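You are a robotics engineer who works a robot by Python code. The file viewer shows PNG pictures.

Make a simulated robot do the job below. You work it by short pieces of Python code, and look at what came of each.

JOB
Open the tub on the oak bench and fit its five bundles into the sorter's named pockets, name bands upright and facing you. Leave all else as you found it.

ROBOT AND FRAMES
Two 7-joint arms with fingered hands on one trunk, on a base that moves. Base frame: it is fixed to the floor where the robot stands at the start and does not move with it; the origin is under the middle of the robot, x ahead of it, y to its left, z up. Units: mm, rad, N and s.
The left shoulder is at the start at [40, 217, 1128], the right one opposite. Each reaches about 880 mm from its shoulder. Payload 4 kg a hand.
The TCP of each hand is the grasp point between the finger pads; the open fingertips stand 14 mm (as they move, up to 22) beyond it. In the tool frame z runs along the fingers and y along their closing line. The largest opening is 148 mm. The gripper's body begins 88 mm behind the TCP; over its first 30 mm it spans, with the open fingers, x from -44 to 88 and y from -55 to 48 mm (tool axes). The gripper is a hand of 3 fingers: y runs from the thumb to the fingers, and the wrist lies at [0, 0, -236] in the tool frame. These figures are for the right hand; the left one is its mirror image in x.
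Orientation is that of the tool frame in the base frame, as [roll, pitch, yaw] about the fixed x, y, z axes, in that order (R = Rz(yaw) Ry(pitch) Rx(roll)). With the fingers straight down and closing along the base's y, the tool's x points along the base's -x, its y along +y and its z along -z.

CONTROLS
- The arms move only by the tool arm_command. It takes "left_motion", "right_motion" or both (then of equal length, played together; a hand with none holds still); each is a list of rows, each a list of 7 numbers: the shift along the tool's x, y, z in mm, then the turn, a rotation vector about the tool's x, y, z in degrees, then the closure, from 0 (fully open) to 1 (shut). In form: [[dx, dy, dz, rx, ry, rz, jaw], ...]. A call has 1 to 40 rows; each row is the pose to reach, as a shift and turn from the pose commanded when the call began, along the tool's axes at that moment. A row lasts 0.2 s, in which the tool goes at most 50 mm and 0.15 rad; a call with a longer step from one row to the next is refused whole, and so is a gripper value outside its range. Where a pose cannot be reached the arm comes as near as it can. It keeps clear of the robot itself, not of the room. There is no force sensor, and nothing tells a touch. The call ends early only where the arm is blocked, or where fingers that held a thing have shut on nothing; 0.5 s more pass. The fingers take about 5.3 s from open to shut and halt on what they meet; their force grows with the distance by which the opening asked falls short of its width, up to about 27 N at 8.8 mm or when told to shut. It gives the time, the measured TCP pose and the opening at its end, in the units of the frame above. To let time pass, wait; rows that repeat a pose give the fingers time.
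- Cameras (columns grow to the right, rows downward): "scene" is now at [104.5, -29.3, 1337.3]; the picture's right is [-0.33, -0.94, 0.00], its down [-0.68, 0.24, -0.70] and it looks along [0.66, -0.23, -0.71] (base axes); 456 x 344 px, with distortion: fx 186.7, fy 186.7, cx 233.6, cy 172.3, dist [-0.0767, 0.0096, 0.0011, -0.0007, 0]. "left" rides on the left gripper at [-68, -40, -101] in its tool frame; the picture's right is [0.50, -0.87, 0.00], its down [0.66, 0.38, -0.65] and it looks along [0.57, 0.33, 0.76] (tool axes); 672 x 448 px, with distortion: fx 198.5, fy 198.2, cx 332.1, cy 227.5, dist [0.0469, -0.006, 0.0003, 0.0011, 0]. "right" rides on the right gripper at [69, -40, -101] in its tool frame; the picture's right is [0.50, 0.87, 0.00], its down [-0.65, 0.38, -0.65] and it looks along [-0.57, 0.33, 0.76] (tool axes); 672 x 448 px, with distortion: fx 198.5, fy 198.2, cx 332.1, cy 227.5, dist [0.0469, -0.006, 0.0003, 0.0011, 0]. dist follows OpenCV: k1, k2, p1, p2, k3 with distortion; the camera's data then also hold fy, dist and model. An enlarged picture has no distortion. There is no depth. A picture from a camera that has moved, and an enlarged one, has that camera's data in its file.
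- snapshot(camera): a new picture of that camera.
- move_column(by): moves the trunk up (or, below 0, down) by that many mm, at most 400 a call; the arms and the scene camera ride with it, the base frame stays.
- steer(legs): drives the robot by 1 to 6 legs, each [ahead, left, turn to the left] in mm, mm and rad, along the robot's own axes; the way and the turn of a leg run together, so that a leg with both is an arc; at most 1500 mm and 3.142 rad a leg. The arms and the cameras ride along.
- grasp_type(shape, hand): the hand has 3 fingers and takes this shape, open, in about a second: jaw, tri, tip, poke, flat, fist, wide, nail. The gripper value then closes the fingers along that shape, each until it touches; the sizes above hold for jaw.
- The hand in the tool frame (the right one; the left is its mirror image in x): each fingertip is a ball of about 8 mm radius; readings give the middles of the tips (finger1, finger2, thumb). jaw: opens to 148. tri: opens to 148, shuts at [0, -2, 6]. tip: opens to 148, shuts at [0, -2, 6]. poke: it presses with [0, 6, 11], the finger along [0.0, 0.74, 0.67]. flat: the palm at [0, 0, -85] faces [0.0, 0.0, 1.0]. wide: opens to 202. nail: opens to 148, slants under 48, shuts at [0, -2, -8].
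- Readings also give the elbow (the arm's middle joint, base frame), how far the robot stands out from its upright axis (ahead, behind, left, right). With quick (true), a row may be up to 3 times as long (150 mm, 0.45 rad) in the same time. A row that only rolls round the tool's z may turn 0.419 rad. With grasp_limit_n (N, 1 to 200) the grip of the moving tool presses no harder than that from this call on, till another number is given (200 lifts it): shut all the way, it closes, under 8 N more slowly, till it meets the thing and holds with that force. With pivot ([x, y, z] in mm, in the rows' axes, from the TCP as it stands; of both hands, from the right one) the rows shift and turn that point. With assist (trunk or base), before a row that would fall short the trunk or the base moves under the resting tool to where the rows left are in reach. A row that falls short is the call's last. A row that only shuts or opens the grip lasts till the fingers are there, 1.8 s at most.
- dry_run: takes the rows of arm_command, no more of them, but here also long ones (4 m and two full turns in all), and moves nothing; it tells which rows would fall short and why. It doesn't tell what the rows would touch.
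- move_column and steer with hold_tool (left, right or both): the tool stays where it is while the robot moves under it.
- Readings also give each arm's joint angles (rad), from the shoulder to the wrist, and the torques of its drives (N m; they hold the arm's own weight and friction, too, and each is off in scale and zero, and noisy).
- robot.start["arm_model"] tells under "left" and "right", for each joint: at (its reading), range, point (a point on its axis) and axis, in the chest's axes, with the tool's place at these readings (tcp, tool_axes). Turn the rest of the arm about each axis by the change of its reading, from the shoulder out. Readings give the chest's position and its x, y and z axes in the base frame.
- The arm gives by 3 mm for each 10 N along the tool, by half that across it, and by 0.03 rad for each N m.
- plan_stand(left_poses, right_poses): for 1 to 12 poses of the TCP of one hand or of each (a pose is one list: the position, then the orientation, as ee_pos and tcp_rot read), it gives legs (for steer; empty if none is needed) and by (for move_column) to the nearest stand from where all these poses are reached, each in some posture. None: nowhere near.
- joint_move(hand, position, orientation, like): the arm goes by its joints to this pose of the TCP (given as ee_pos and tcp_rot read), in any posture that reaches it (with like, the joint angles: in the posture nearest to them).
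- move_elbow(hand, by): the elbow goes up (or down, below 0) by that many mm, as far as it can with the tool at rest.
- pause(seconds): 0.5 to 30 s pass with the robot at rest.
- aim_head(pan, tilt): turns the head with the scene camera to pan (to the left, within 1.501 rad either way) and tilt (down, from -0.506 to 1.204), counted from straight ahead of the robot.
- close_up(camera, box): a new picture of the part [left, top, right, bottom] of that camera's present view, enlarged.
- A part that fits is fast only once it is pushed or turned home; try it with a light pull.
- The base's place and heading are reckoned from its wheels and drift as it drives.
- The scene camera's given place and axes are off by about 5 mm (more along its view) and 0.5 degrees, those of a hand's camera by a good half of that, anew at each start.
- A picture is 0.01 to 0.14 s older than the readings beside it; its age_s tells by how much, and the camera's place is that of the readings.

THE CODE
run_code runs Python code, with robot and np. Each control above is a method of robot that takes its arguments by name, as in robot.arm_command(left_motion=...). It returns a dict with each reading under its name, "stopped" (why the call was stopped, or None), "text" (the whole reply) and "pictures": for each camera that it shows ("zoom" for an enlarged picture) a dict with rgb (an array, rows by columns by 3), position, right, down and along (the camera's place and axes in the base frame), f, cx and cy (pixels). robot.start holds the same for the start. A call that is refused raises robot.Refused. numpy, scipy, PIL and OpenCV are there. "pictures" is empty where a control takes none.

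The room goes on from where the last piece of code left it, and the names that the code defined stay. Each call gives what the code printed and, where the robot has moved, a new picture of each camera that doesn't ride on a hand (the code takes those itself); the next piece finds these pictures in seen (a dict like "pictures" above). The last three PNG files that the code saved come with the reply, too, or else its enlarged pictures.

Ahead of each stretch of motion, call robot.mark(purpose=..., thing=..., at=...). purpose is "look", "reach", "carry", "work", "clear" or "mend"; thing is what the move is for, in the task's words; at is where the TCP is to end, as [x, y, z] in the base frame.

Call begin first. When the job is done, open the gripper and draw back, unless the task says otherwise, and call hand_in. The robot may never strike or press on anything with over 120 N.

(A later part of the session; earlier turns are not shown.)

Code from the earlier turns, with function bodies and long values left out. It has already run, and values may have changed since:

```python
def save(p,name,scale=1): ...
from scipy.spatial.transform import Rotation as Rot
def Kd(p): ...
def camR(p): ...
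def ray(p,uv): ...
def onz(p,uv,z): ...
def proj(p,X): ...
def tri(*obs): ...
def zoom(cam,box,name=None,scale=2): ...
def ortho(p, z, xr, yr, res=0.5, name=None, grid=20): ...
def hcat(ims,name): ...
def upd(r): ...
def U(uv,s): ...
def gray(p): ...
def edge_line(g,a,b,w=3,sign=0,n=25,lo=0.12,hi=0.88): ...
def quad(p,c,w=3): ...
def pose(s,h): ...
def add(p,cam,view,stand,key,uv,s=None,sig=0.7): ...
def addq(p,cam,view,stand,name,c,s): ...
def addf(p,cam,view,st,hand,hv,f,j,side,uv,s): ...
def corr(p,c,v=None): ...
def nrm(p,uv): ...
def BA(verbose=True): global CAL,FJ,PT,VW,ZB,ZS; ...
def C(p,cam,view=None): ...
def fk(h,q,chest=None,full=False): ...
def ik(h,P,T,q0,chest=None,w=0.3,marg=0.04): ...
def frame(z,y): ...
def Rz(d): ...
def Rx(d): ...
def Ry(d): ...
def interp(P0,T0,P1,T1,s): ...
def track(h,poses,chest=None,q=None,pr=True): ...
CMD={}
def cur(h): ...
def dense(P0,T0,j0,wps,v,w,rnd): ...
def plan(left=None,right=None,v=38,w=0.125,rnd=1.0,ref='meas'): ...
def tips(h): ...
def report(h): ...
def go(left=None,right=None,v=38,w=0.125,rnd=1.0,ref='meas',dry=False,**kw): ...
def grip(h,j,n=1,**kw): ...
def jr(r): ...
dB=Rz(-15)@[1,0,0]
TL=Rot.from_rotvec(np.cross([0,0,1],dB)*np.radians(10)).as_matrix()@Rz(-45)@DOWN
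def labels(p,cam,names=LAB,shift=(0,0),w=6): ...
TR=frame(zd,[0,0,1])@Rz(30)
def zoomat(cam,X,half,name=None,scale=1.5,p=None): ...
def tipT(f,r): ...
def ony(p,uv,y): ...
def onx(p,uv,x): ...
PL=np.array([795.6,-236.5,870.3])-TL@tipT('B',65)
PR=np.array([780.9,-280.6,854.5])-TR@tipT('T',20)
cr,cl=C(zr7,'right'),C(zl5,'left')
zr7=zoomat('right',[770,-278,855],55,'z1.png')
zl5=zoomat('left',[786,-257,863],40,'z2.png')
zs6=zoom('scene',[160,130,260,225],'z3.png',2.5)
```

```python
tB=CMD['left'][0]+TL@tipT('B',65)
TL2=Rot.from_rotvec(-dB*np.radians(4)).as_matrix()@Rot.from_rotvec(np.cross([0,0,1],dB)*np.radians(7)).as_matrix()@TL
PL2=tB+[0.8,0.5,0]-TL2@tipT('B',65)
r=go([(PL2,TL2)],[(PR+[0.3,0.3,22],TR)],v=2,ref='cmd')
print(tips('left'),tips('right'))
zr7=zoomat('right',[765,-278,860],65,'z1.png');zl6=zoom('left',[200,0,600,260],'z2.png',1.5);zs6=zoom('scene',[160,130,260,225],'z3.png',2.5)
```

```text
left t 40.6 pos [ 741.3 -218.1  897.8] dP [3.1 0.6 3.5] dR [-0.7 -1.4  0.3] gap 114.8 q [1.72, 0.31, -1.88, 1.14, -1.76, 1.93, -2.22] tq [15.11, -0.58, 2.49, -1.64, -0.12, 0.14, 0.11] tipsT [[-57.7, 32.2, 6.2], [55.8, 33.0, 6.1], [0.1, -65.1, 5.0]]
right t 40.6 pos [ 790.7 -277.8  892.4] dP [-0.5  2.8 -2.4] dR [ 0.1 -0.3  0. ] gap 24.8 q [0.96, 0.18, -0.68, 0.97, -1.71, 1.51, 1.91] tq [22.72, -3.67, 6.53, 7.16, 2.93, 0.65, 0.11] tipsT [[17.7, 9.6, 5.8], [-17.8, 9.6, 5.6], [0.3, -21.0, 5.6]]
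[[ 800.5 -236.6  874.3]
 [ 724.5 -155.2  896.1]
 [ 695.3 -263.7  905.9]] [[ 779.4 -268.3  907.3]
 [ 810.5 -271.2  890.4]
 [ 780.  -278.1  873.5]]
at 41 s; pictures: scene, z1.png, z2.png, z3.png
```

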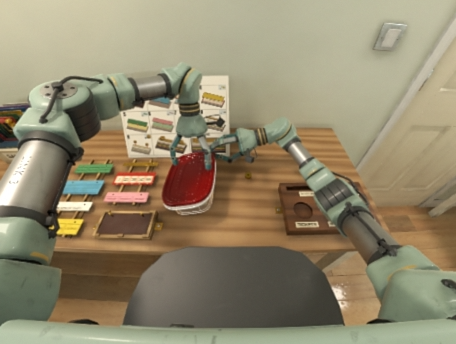

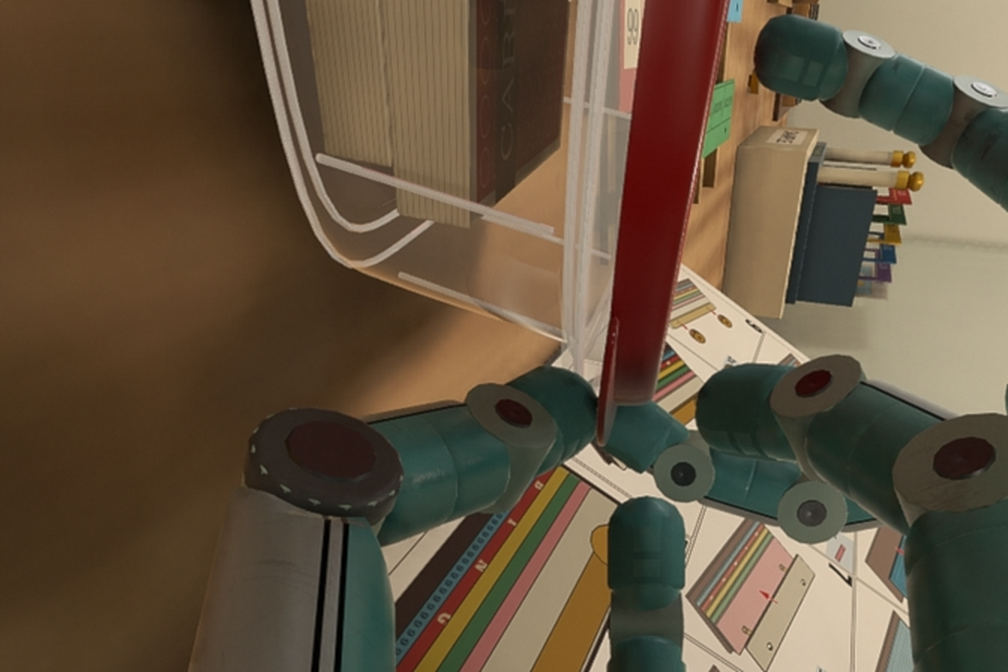

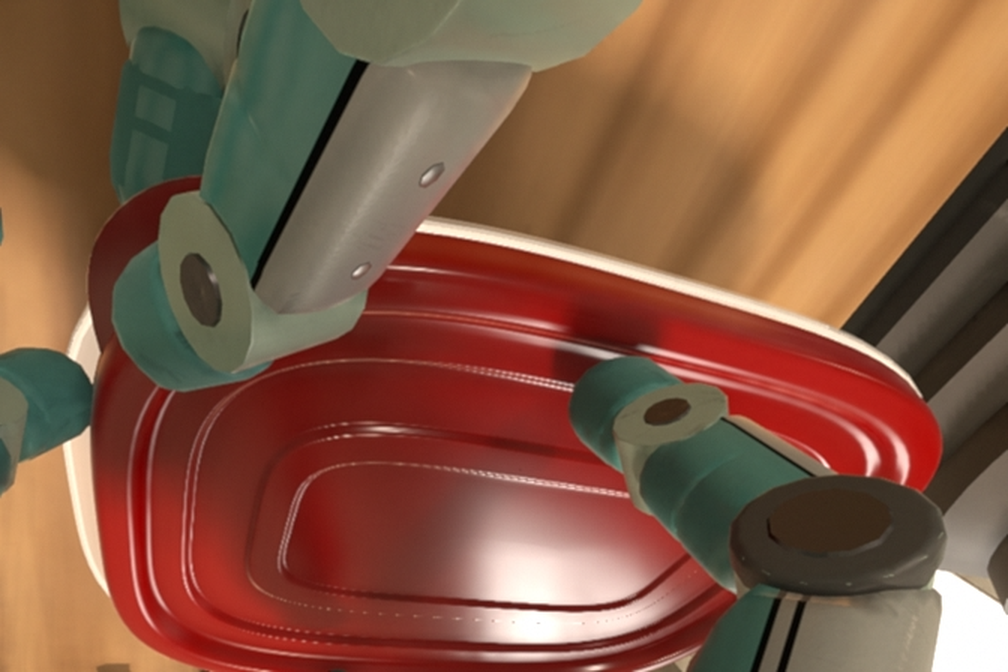

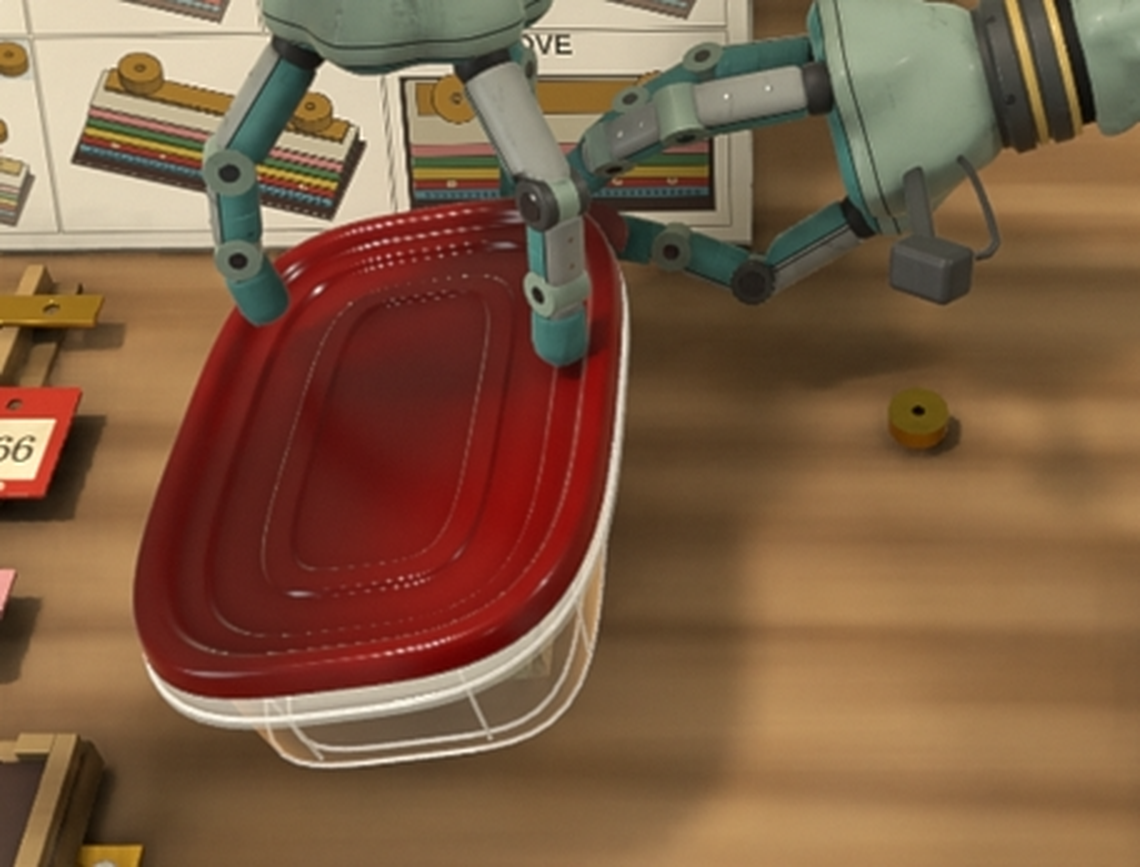

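```python
zr9=zoomat('right',[778,-265,874],22,'z1.png')
zr10=zoom('right',[250,0,460,140],'z2.png',1.5)
zl7=zoomat('left',[793,-240,872],20,'z3.png')
```

```text
at 41 s; pictures: z1.png, z2.png, z3.png
```

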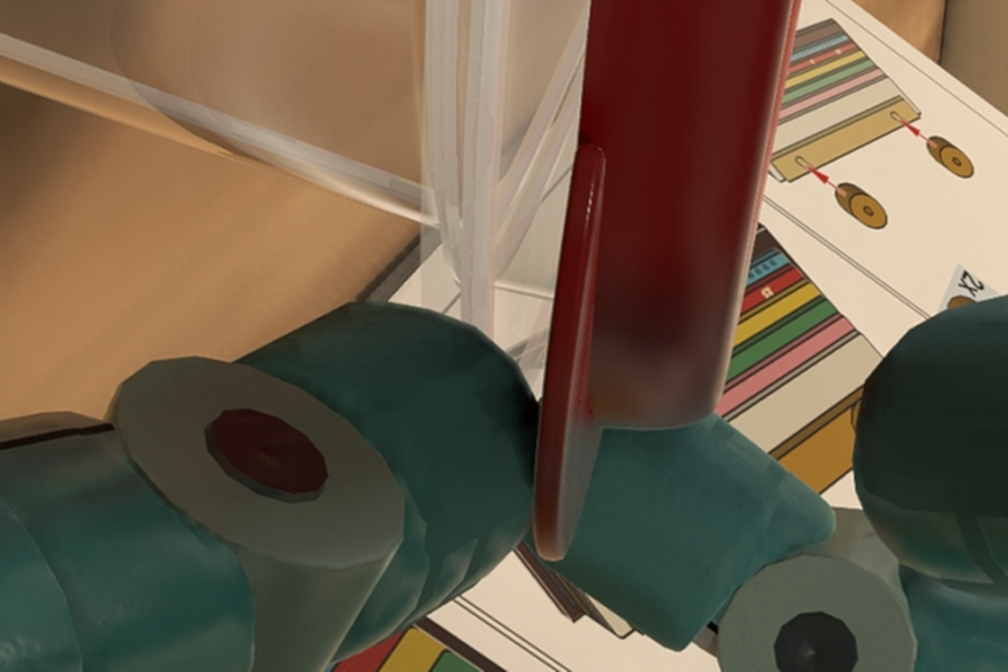

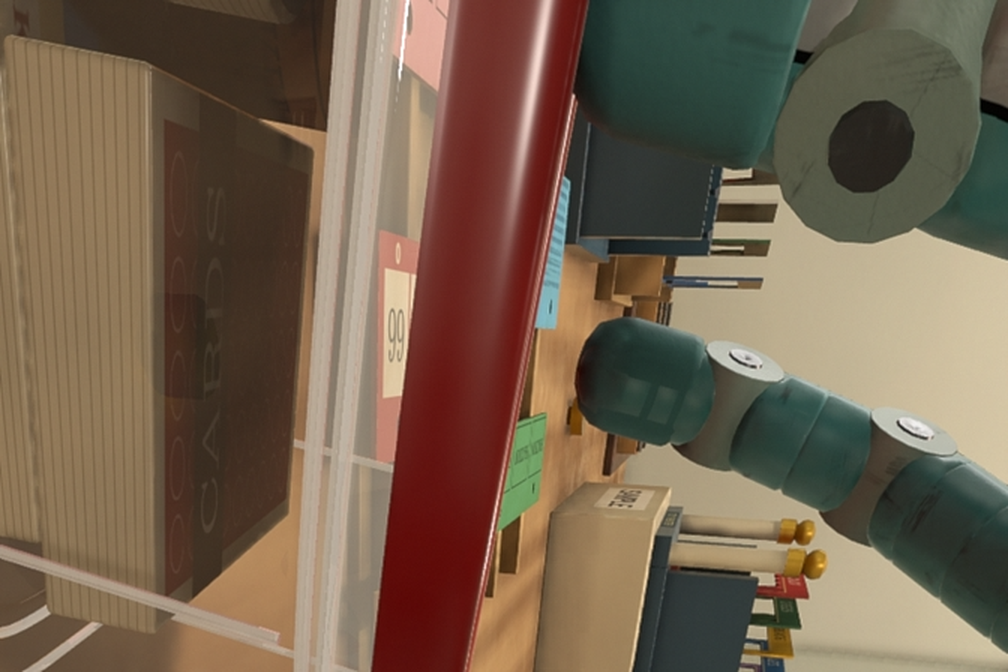

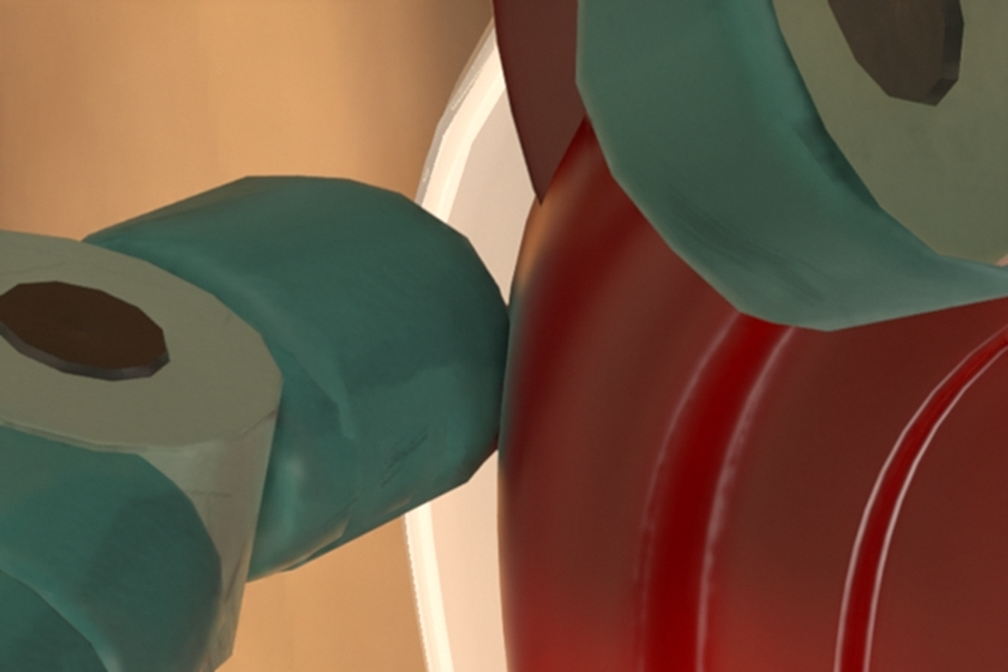

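```python
TL3=interp(PL,TL,PL2,TL2,0.35)[1]
PL3=tB+[0.3,0.3,-2.5]-TL3@tipT('B',65)
r=go([(PL3,TL3)],None,v=1.5,ref='cmd');report('right')
print(tips('left'),tips('right'))
zr7=zoomat('right',[765,-278,860],65,'z1.png');zl6=zoom('left',[200,0,600,260],'z2.png',1.5);zs6=zoom('scene',[160,130,260,225],'z3.png',2.5)
```

```text
left t 42.6 pos [ 738.9 -220.7  893.3] dP [ 3.2 -1.1  6.3] dR [-0.9 -1.1  0. ] gap 114.0 q [1.72, 0.35, -1.86, 1.27, -1.81, 1.85, -2.07] tq [12.61, 0.29, 1.52, -1.58, -0.32, 0.43, 0.12] tipsT [[-56.6, 33.3, 5.7], [55.8, 33.0, 6.1], [-0.2, -65.3, 6.2]]
right t 42.6 pos [ 791.1 -279.7  891.2] dP [-0.1  0.9 -3.6] dR [ 0.1 -0.3  0. ] gap 24.5 q [0.96, 0.18, -0.69, 0.97, -1.71, 1.51, 1.91] tq [24.35, -4.19, 7.26, 7.76, 3.32, 0.63, 0.12] tipsT [[17.7, 9.6, 5.8], [-17.8, 9.6, 5.6], [0.0, -20.1, 5.6]]
[[ 800.  -237.3  875. ]
 [ 722.3 -157.8  891.5]
 [ 692.3 -266.8  895.5]] [[ 779.8 -270.2  906.1]
 [ 810.9 -273.1  889.2]
 [ 781.1 -279.8  872.9]]
at 43 s; pictures: scene, z1.png, z2.png, z3.png
```

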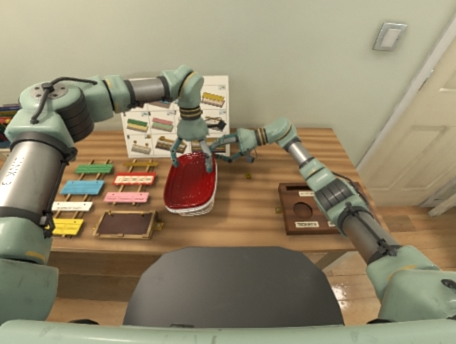

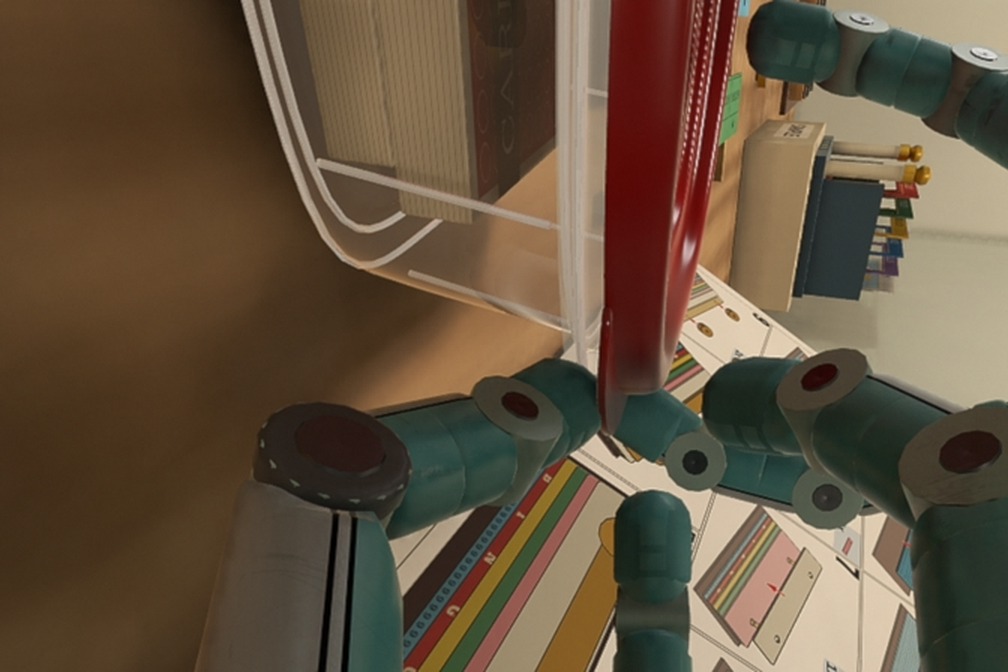

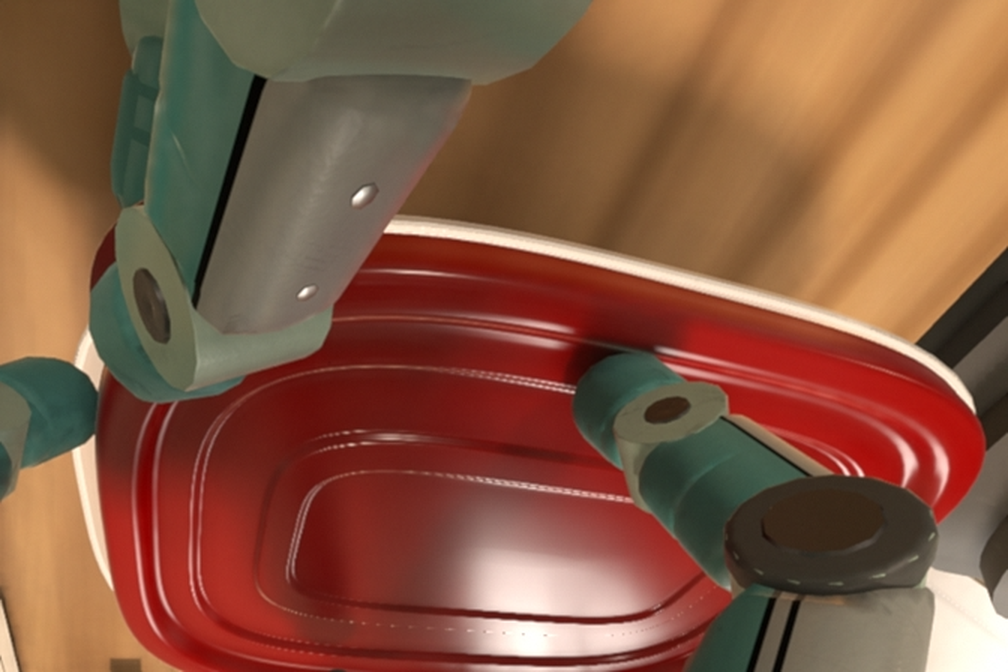

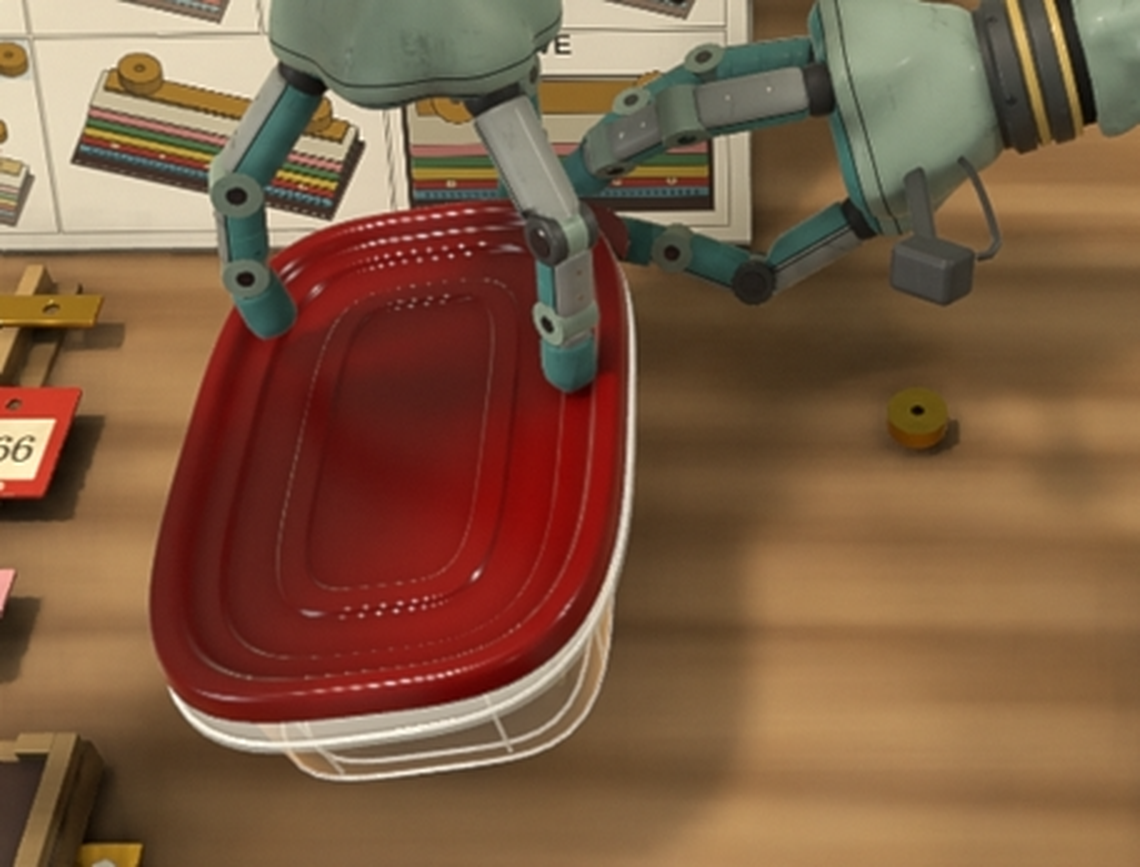

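```python
TL3=TL
PL3=tB+[0.3,0.3,-9]-TL3@tipT('B',65)
r=go([(PL3,TL3)],None,v=1.5,ref='cmd');report('right')
print(tips('left'),tips('right'))
zr7=zoomat('right',[765,-278,860],65,'z1.png');zl7=zoomat('left',[793,-240,872],25,'z2.png');zs6=zoom('scene',[160,130,260,225],'z3.png',2.5)
```

```text
left t 45.2 pos [ 737.9 -223.6  889.3] dP [ 3.1 -3.7 11.5] dR [-1.5 -1.8  0.1] gap 113.1 q [1.71, 0.37, -1.84, 1.35, -1.85, 1.79, -1.98] tq [8.53, -1.14, -1.03, -1.45, -0.65, -0.04, 0.06] tipsT [[-55.3, 32.2, 5.2], [55.8, 33.0, 6.1], [-0.2, -65.3, 6.2]]
right t 45.2 pos [ 791.2 -279.9  890.3] dP [-0.   0.7 -4.5] dR [-0.2 -0.5 -0. ] gap 24.6 q [0.96, 0.18, -0.69, 0.97, -1.71, 1.51, 1.9] tq [26.23, -6.93, 8.31, 10.49, 5.06, 1.28, 0.28] tipsT [[17.7, 9.6, 5.8], [-17.8, 9.6, 5.6], [0.1, -21.6, 7.2]]
[[ 798.4 -239.8  875.4]
 [ 721.2 -160.7  886.7]
 [ 691.4 -269.8  888.6]] [[ 779.8 -270.3  905.1]
 [ 811.  -273.3  888.4]
 [ 780.4 -278.9  870.3]]
at 45 s; pictures: scene, z1.png, z2.png, z3.png
```

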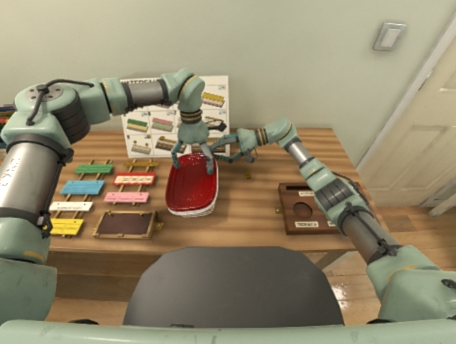

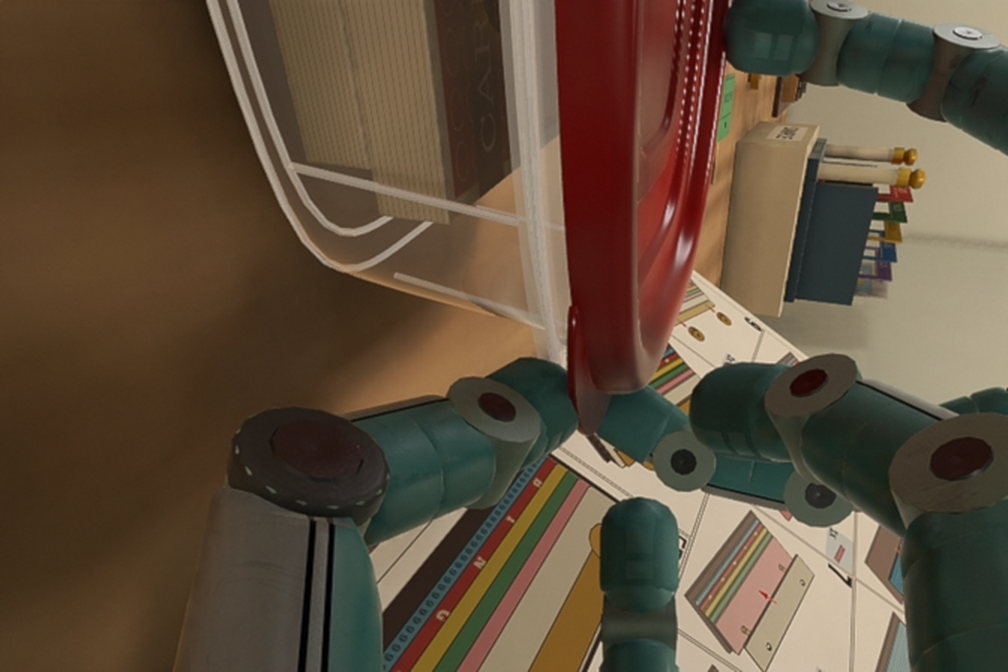

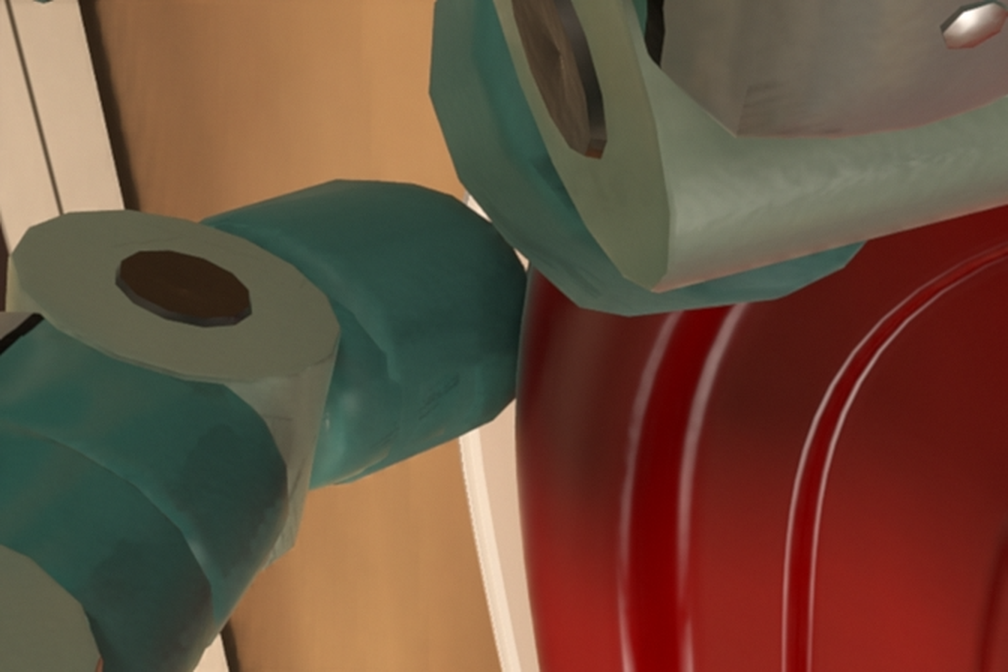

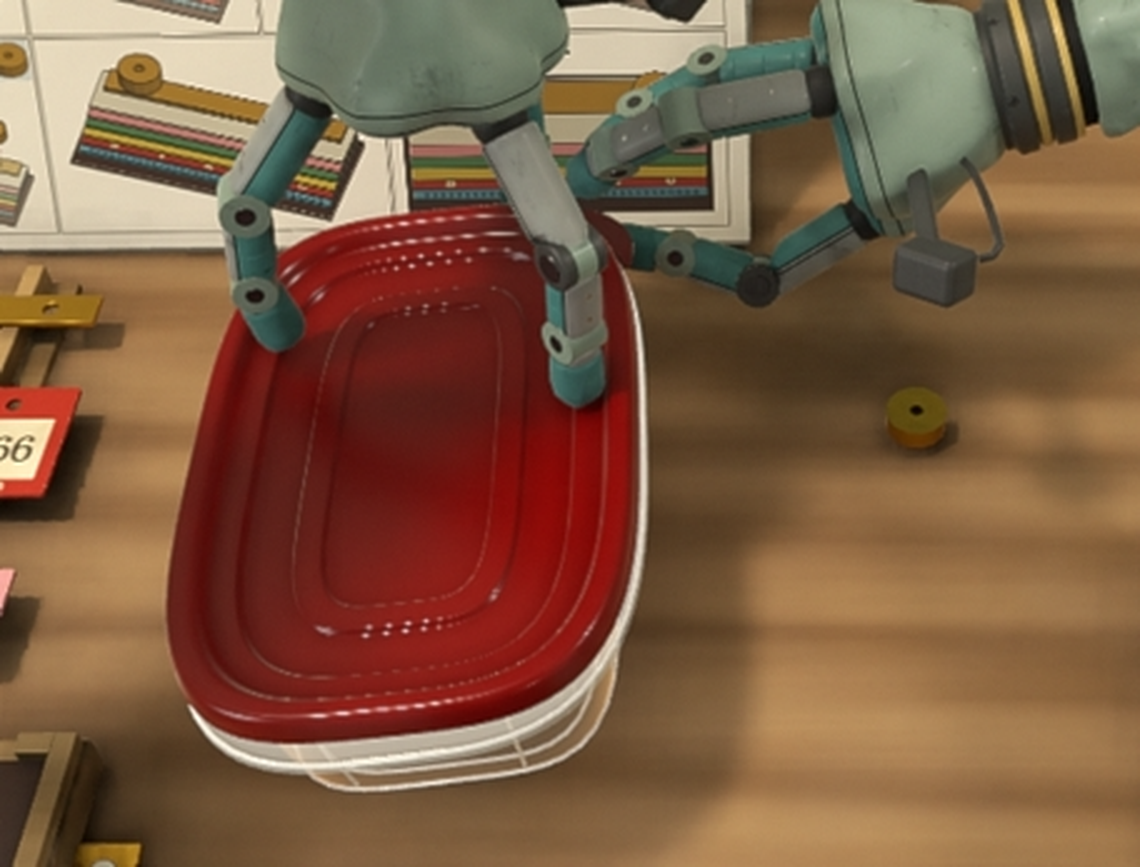

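```python
zr9=zoomat('right',[775,-270,872],25,'z1.png')
zr10=zoom('right',[270,0,420,100],'z2.png',1.5)
zN2=zoom('scene',[163,190,221,222],'z3.png',2.5)
```

```text
at 45 s; pictures: z1.png, z2.png, z3.png
```

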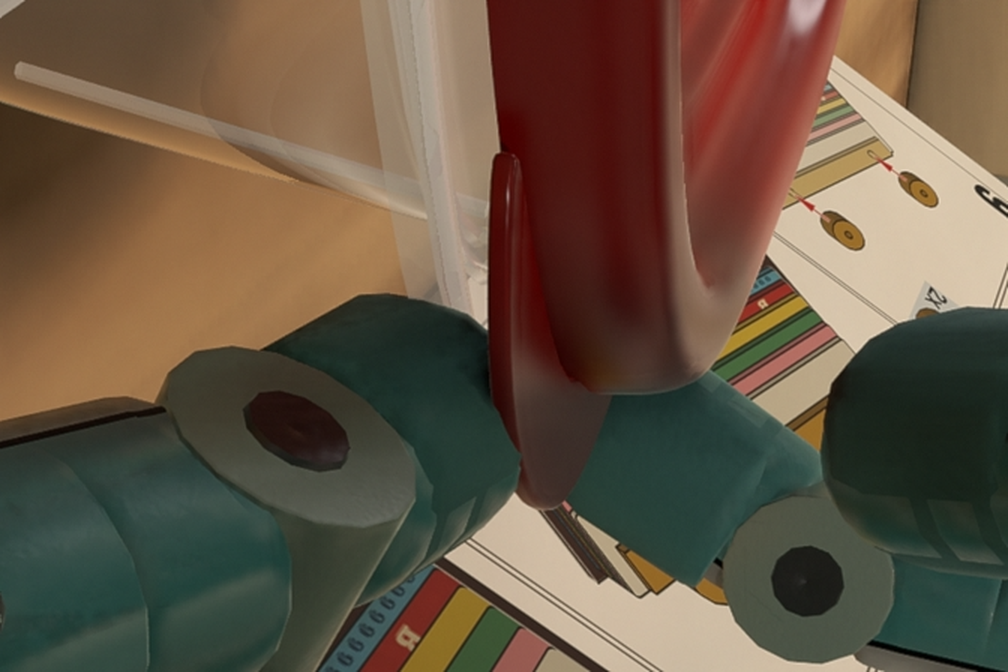

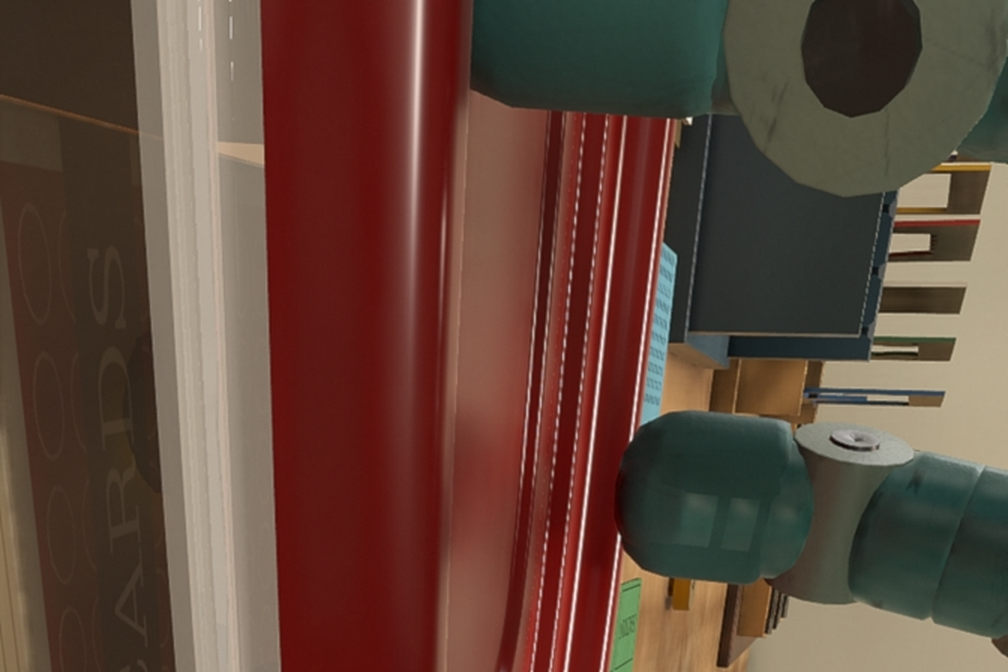

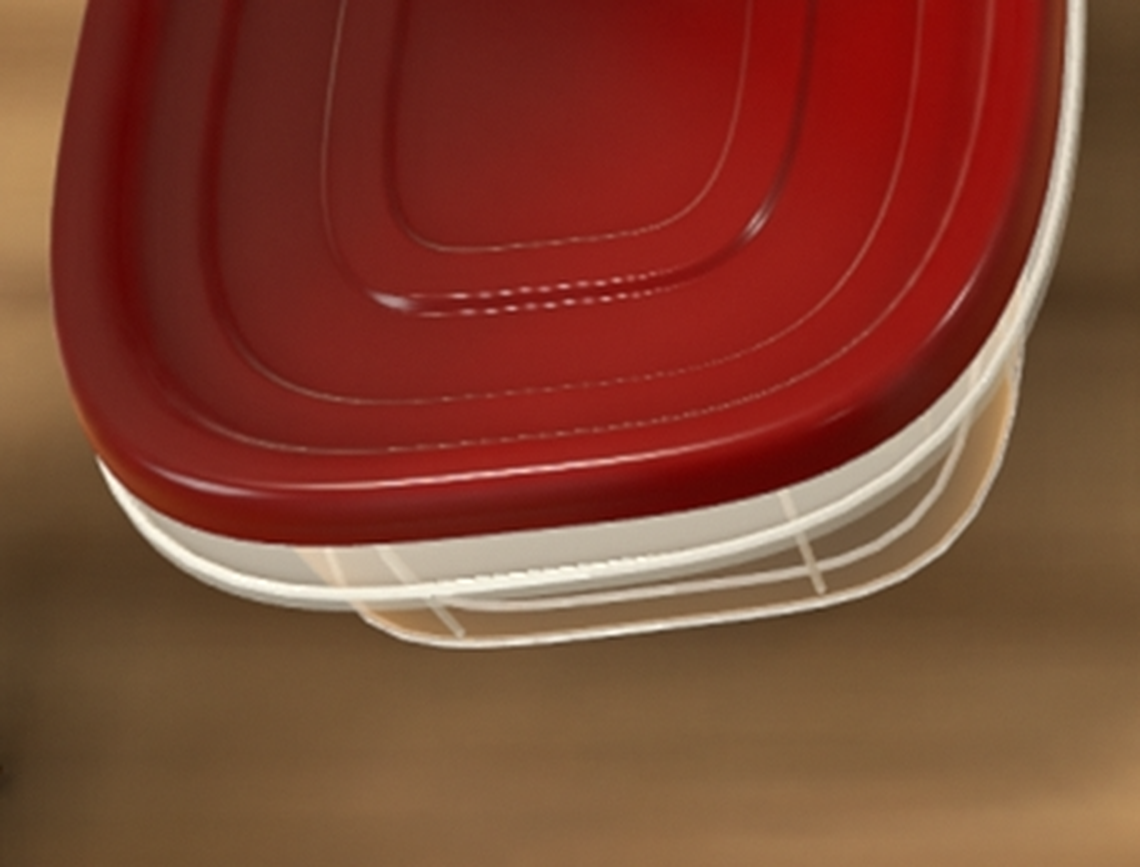

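```python
robot.mark(purpose='mend',thing="tub's flange",at=[float(x) for x in PL])
PL3=tB+[1,0,1]-TL@tipT('B',65)
r=go([(PL3,TL)],[(PR+[0.3,0.3,6.5],TR)],v=3,ref='cmd')
print(tips('left'),tips('right'))
zr7=zoomat('right',[770,-275,860],40,'z1.png');zl7=zoomat('left',[790,-240,866],25,'z2.png');zs6=zoom('scene',[160,130,260,225],'z3.png',2.5)
```

```text
left t 47.4 pos [ 737.8 -220.2  890. ] dP [2.3 0.  2.2] dR [-0.4 -0.7  0.1] gap 110.7 q [1.72, 0.36, -1.86, 1.33, -1.84, 1.82, -2.0] tq [17.64, -1.18, 4.1, -1.64, 0.26, 0.48, 0.08] tipsT [[-57.1, 32.3, 4.6], [53.9, 30.8, 5.6], [0.2, -63.1, 6.3]]
right t 47.4 pos [ 792.3 -279.2  879.8] dP [1.1 1.4 0.5] dR [ 0.2 -0.   0. ] gap 24.1 q [0.96, 0.17, -0.69, 0.94, -1.7, 1.52, 1.87] tq [20.36, -3.07, 4.82, 6.62, 1.79, 0.46, 0.04] tipsT [[17.7, 9.6, 5.8], [-17.8, 9.6, 5.6], [0.2, -14.6, 4.6]]
[[ 799.5 -237.3  874.9]
 [ 720.9 -160.2  889.3]
 [ 692.5 -264.6  889. ]] [[ 781.1 -269.7  894.7]
 [ 812.1 -272.6  877.7]
 [ 784.8 -278.7  866.5]]
at 47 s; pictures: scene, z1.png, z2.png, z3.png
```

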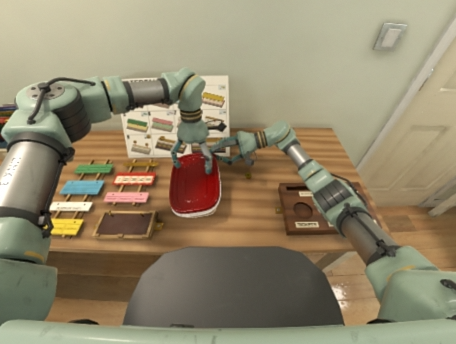

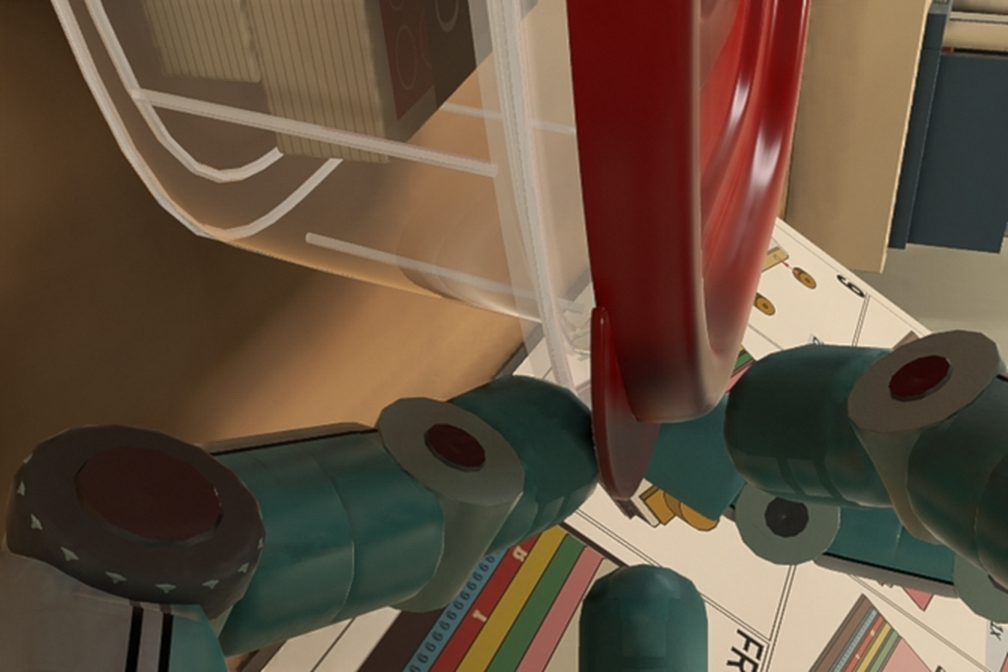

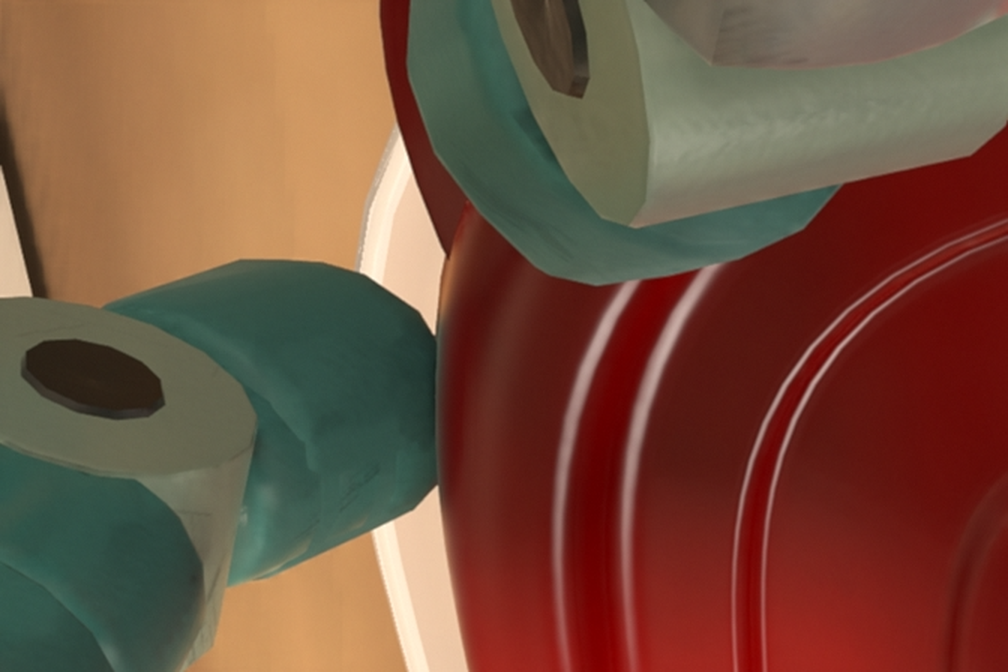

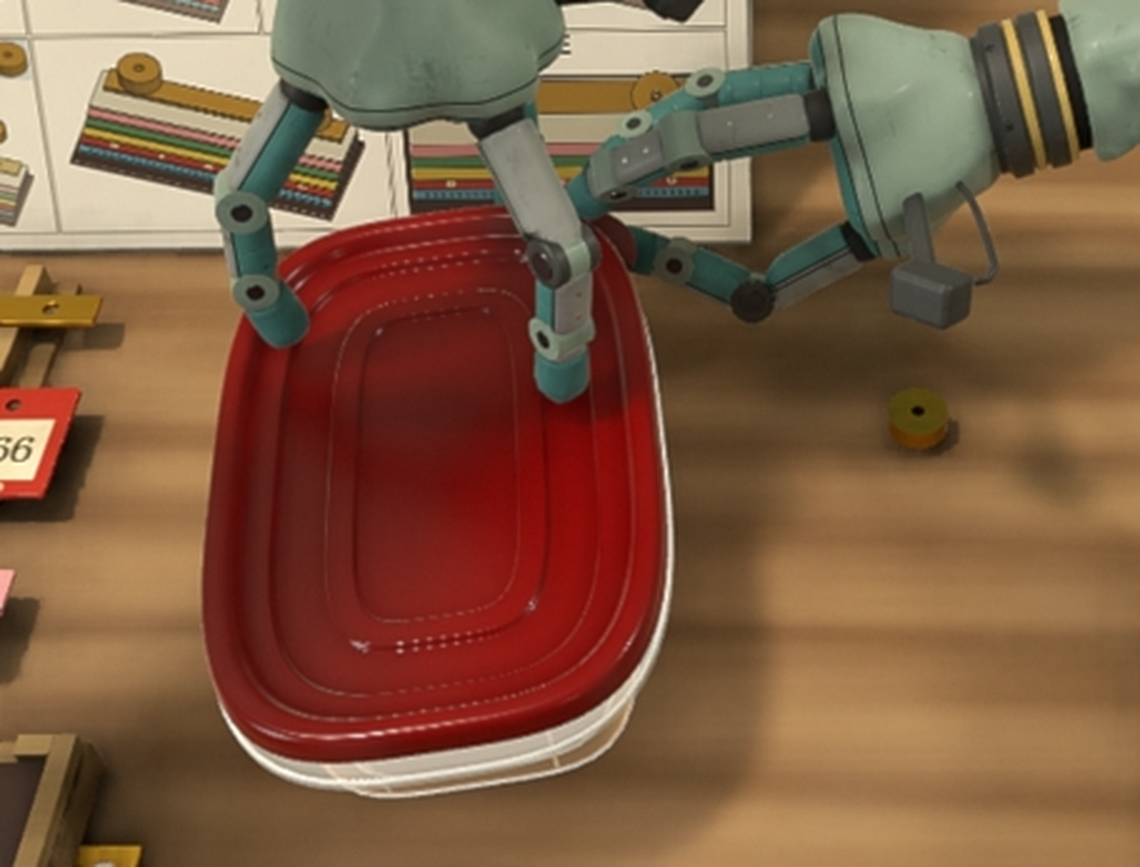

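```python
cr,cl=C(zr7,'right'),C(zl7,'left')
te,e=tri((cr,U((599,309),1.5)),(C(zs6,'scene'),U((633,273),2.5)));print('tab end',te,e)
dy=te[1]+291.9
for n,uv,y in(('skirt bottom',(588,250),-291),('rim top',(702,250),-285),('flange top',(540,250),-293.5),('flange bot',(512,250),-293.5),('wall top',(497,171),-280),('wall bot',(137,95),-272)):
    print(n,ony(cr,U(uv,1.5),y+dy))
for z in(862,867,875): print(z,[onz(cl,U(uv,1.5),z)[:2] for uv in((360,262),(372,540),(436,400),(444,540))])
zr9=zoomat('right',[790,-250,872],18,'z1.png')
```

```text
tab end [ 759.7 -285.8  873.9] [1.5, 1.5]
skirt bottom [ 755.2 -284.9  873.4]
rim top [ 755.9 -278.9  883.9]
flange top [ 754.9 -287.4  869.2]
flange bot [ 755.2 -287.4  866.2]
wall top [ 751.7 -273.9  859.6]
wall bot [ 749.6 -265.9  809.4]
862 [array([ 799.9, -242.1]), array([ 800.9, -218.3]), array([ 795.4, -232. ]), array([ 795.4, -219.3])]
867 [array([ 798.7, -244.5]), array([ 799.7, -221.7]), array([ 794.4, -234.9]), array([ 794.4, -222.7])]
875 [array([ 796.8, -248.3]), array([ 797.7, -227.2]), array([ 792.7, -239.4]), array([ 792.7, -228.1])]
at 47 s; pictures: z1.png
```

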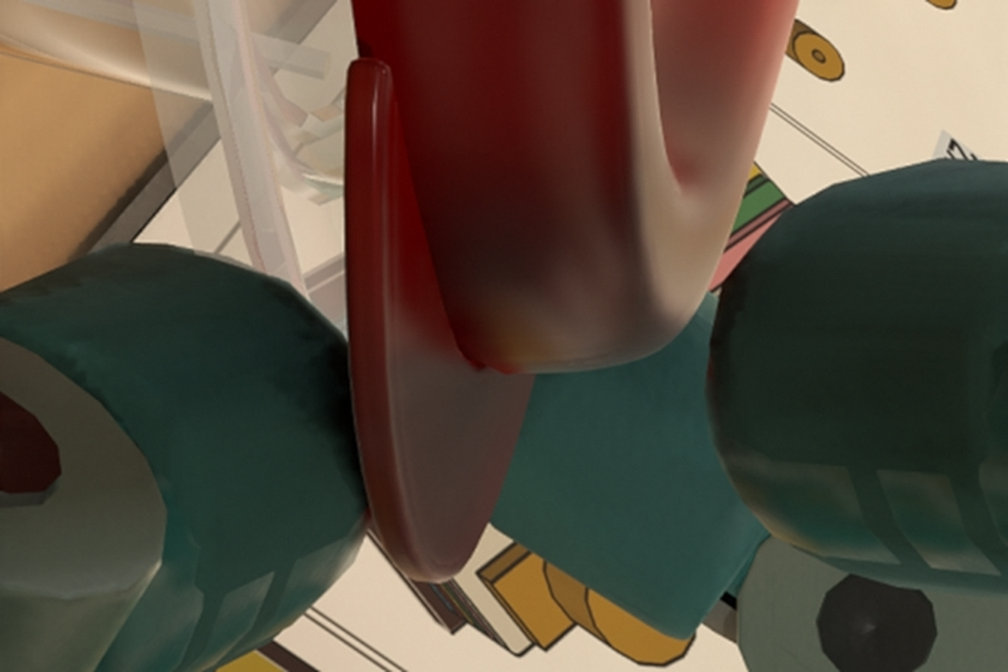

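```python
P0=CMD['left'][0]
r=go([(P0+[1.5,0,5.5],TL),(P0+[4,0,5],TL)],[(PR+[0.3,0.3,5],TR)],v=2.5,ref='cmd',rnd=0.5)
print(tips('left'),tips('right'))
zr7=zoomat('right',[770,-275,860],40,'z1.png');zl7=zoomat('left',[790,-240,866],25,'z2.png')
ortho(C(zl7,'left'),876,(770,820),(-275,-205),0.1,'z3.png',5)
```

```text
left t 49.1 pos [ 740.5 -220.6  892.5] dP [ 1.  -0.4 -0.3] dR [-0.2  0.1  0.1] gap 113.9 q [1.73, 0.34, -1.86, 1.29, -1.83, 1.83, -2.03] tq [19.17, -0.95, 5.73, -2.28, 0.05, 0.14, 0.04] tipsT [[-56.7, 33.0, 5.9], [56.4, 32.5, 6.0], [0.0, -65.3, 6.2]]
right t 49.1 pos [ 791.4 -279.1  876.3] dP [ 0.2  1.5 -1.5] dR [ 0.2 -0.   0. ] gap 22.7 q [0.96, 0.17, -0.69, 0.93, -1.7, 1.52, 1.86] tq [18.6, -3.1, 3.44, 5.55, 1.04, 0.41, 0.05] tipsT [[17.7, 9.6, 5.8], [-17.8, 9.6, 5.6], [-0.1, -18.5, 5.9]]
[[ 802.  -236.8  875.3]
 [ 722.9 -157.6  892. ]
 [ 693.9 -266.7  892.3]] [[ 780.2 -269.6  891.2]
 [ 811.2 -272.5  874.2]
 [ 782.2 -278.5  859.2]]
at 49 s; pictures: scene, z1.png, z2.png, z3.png
```

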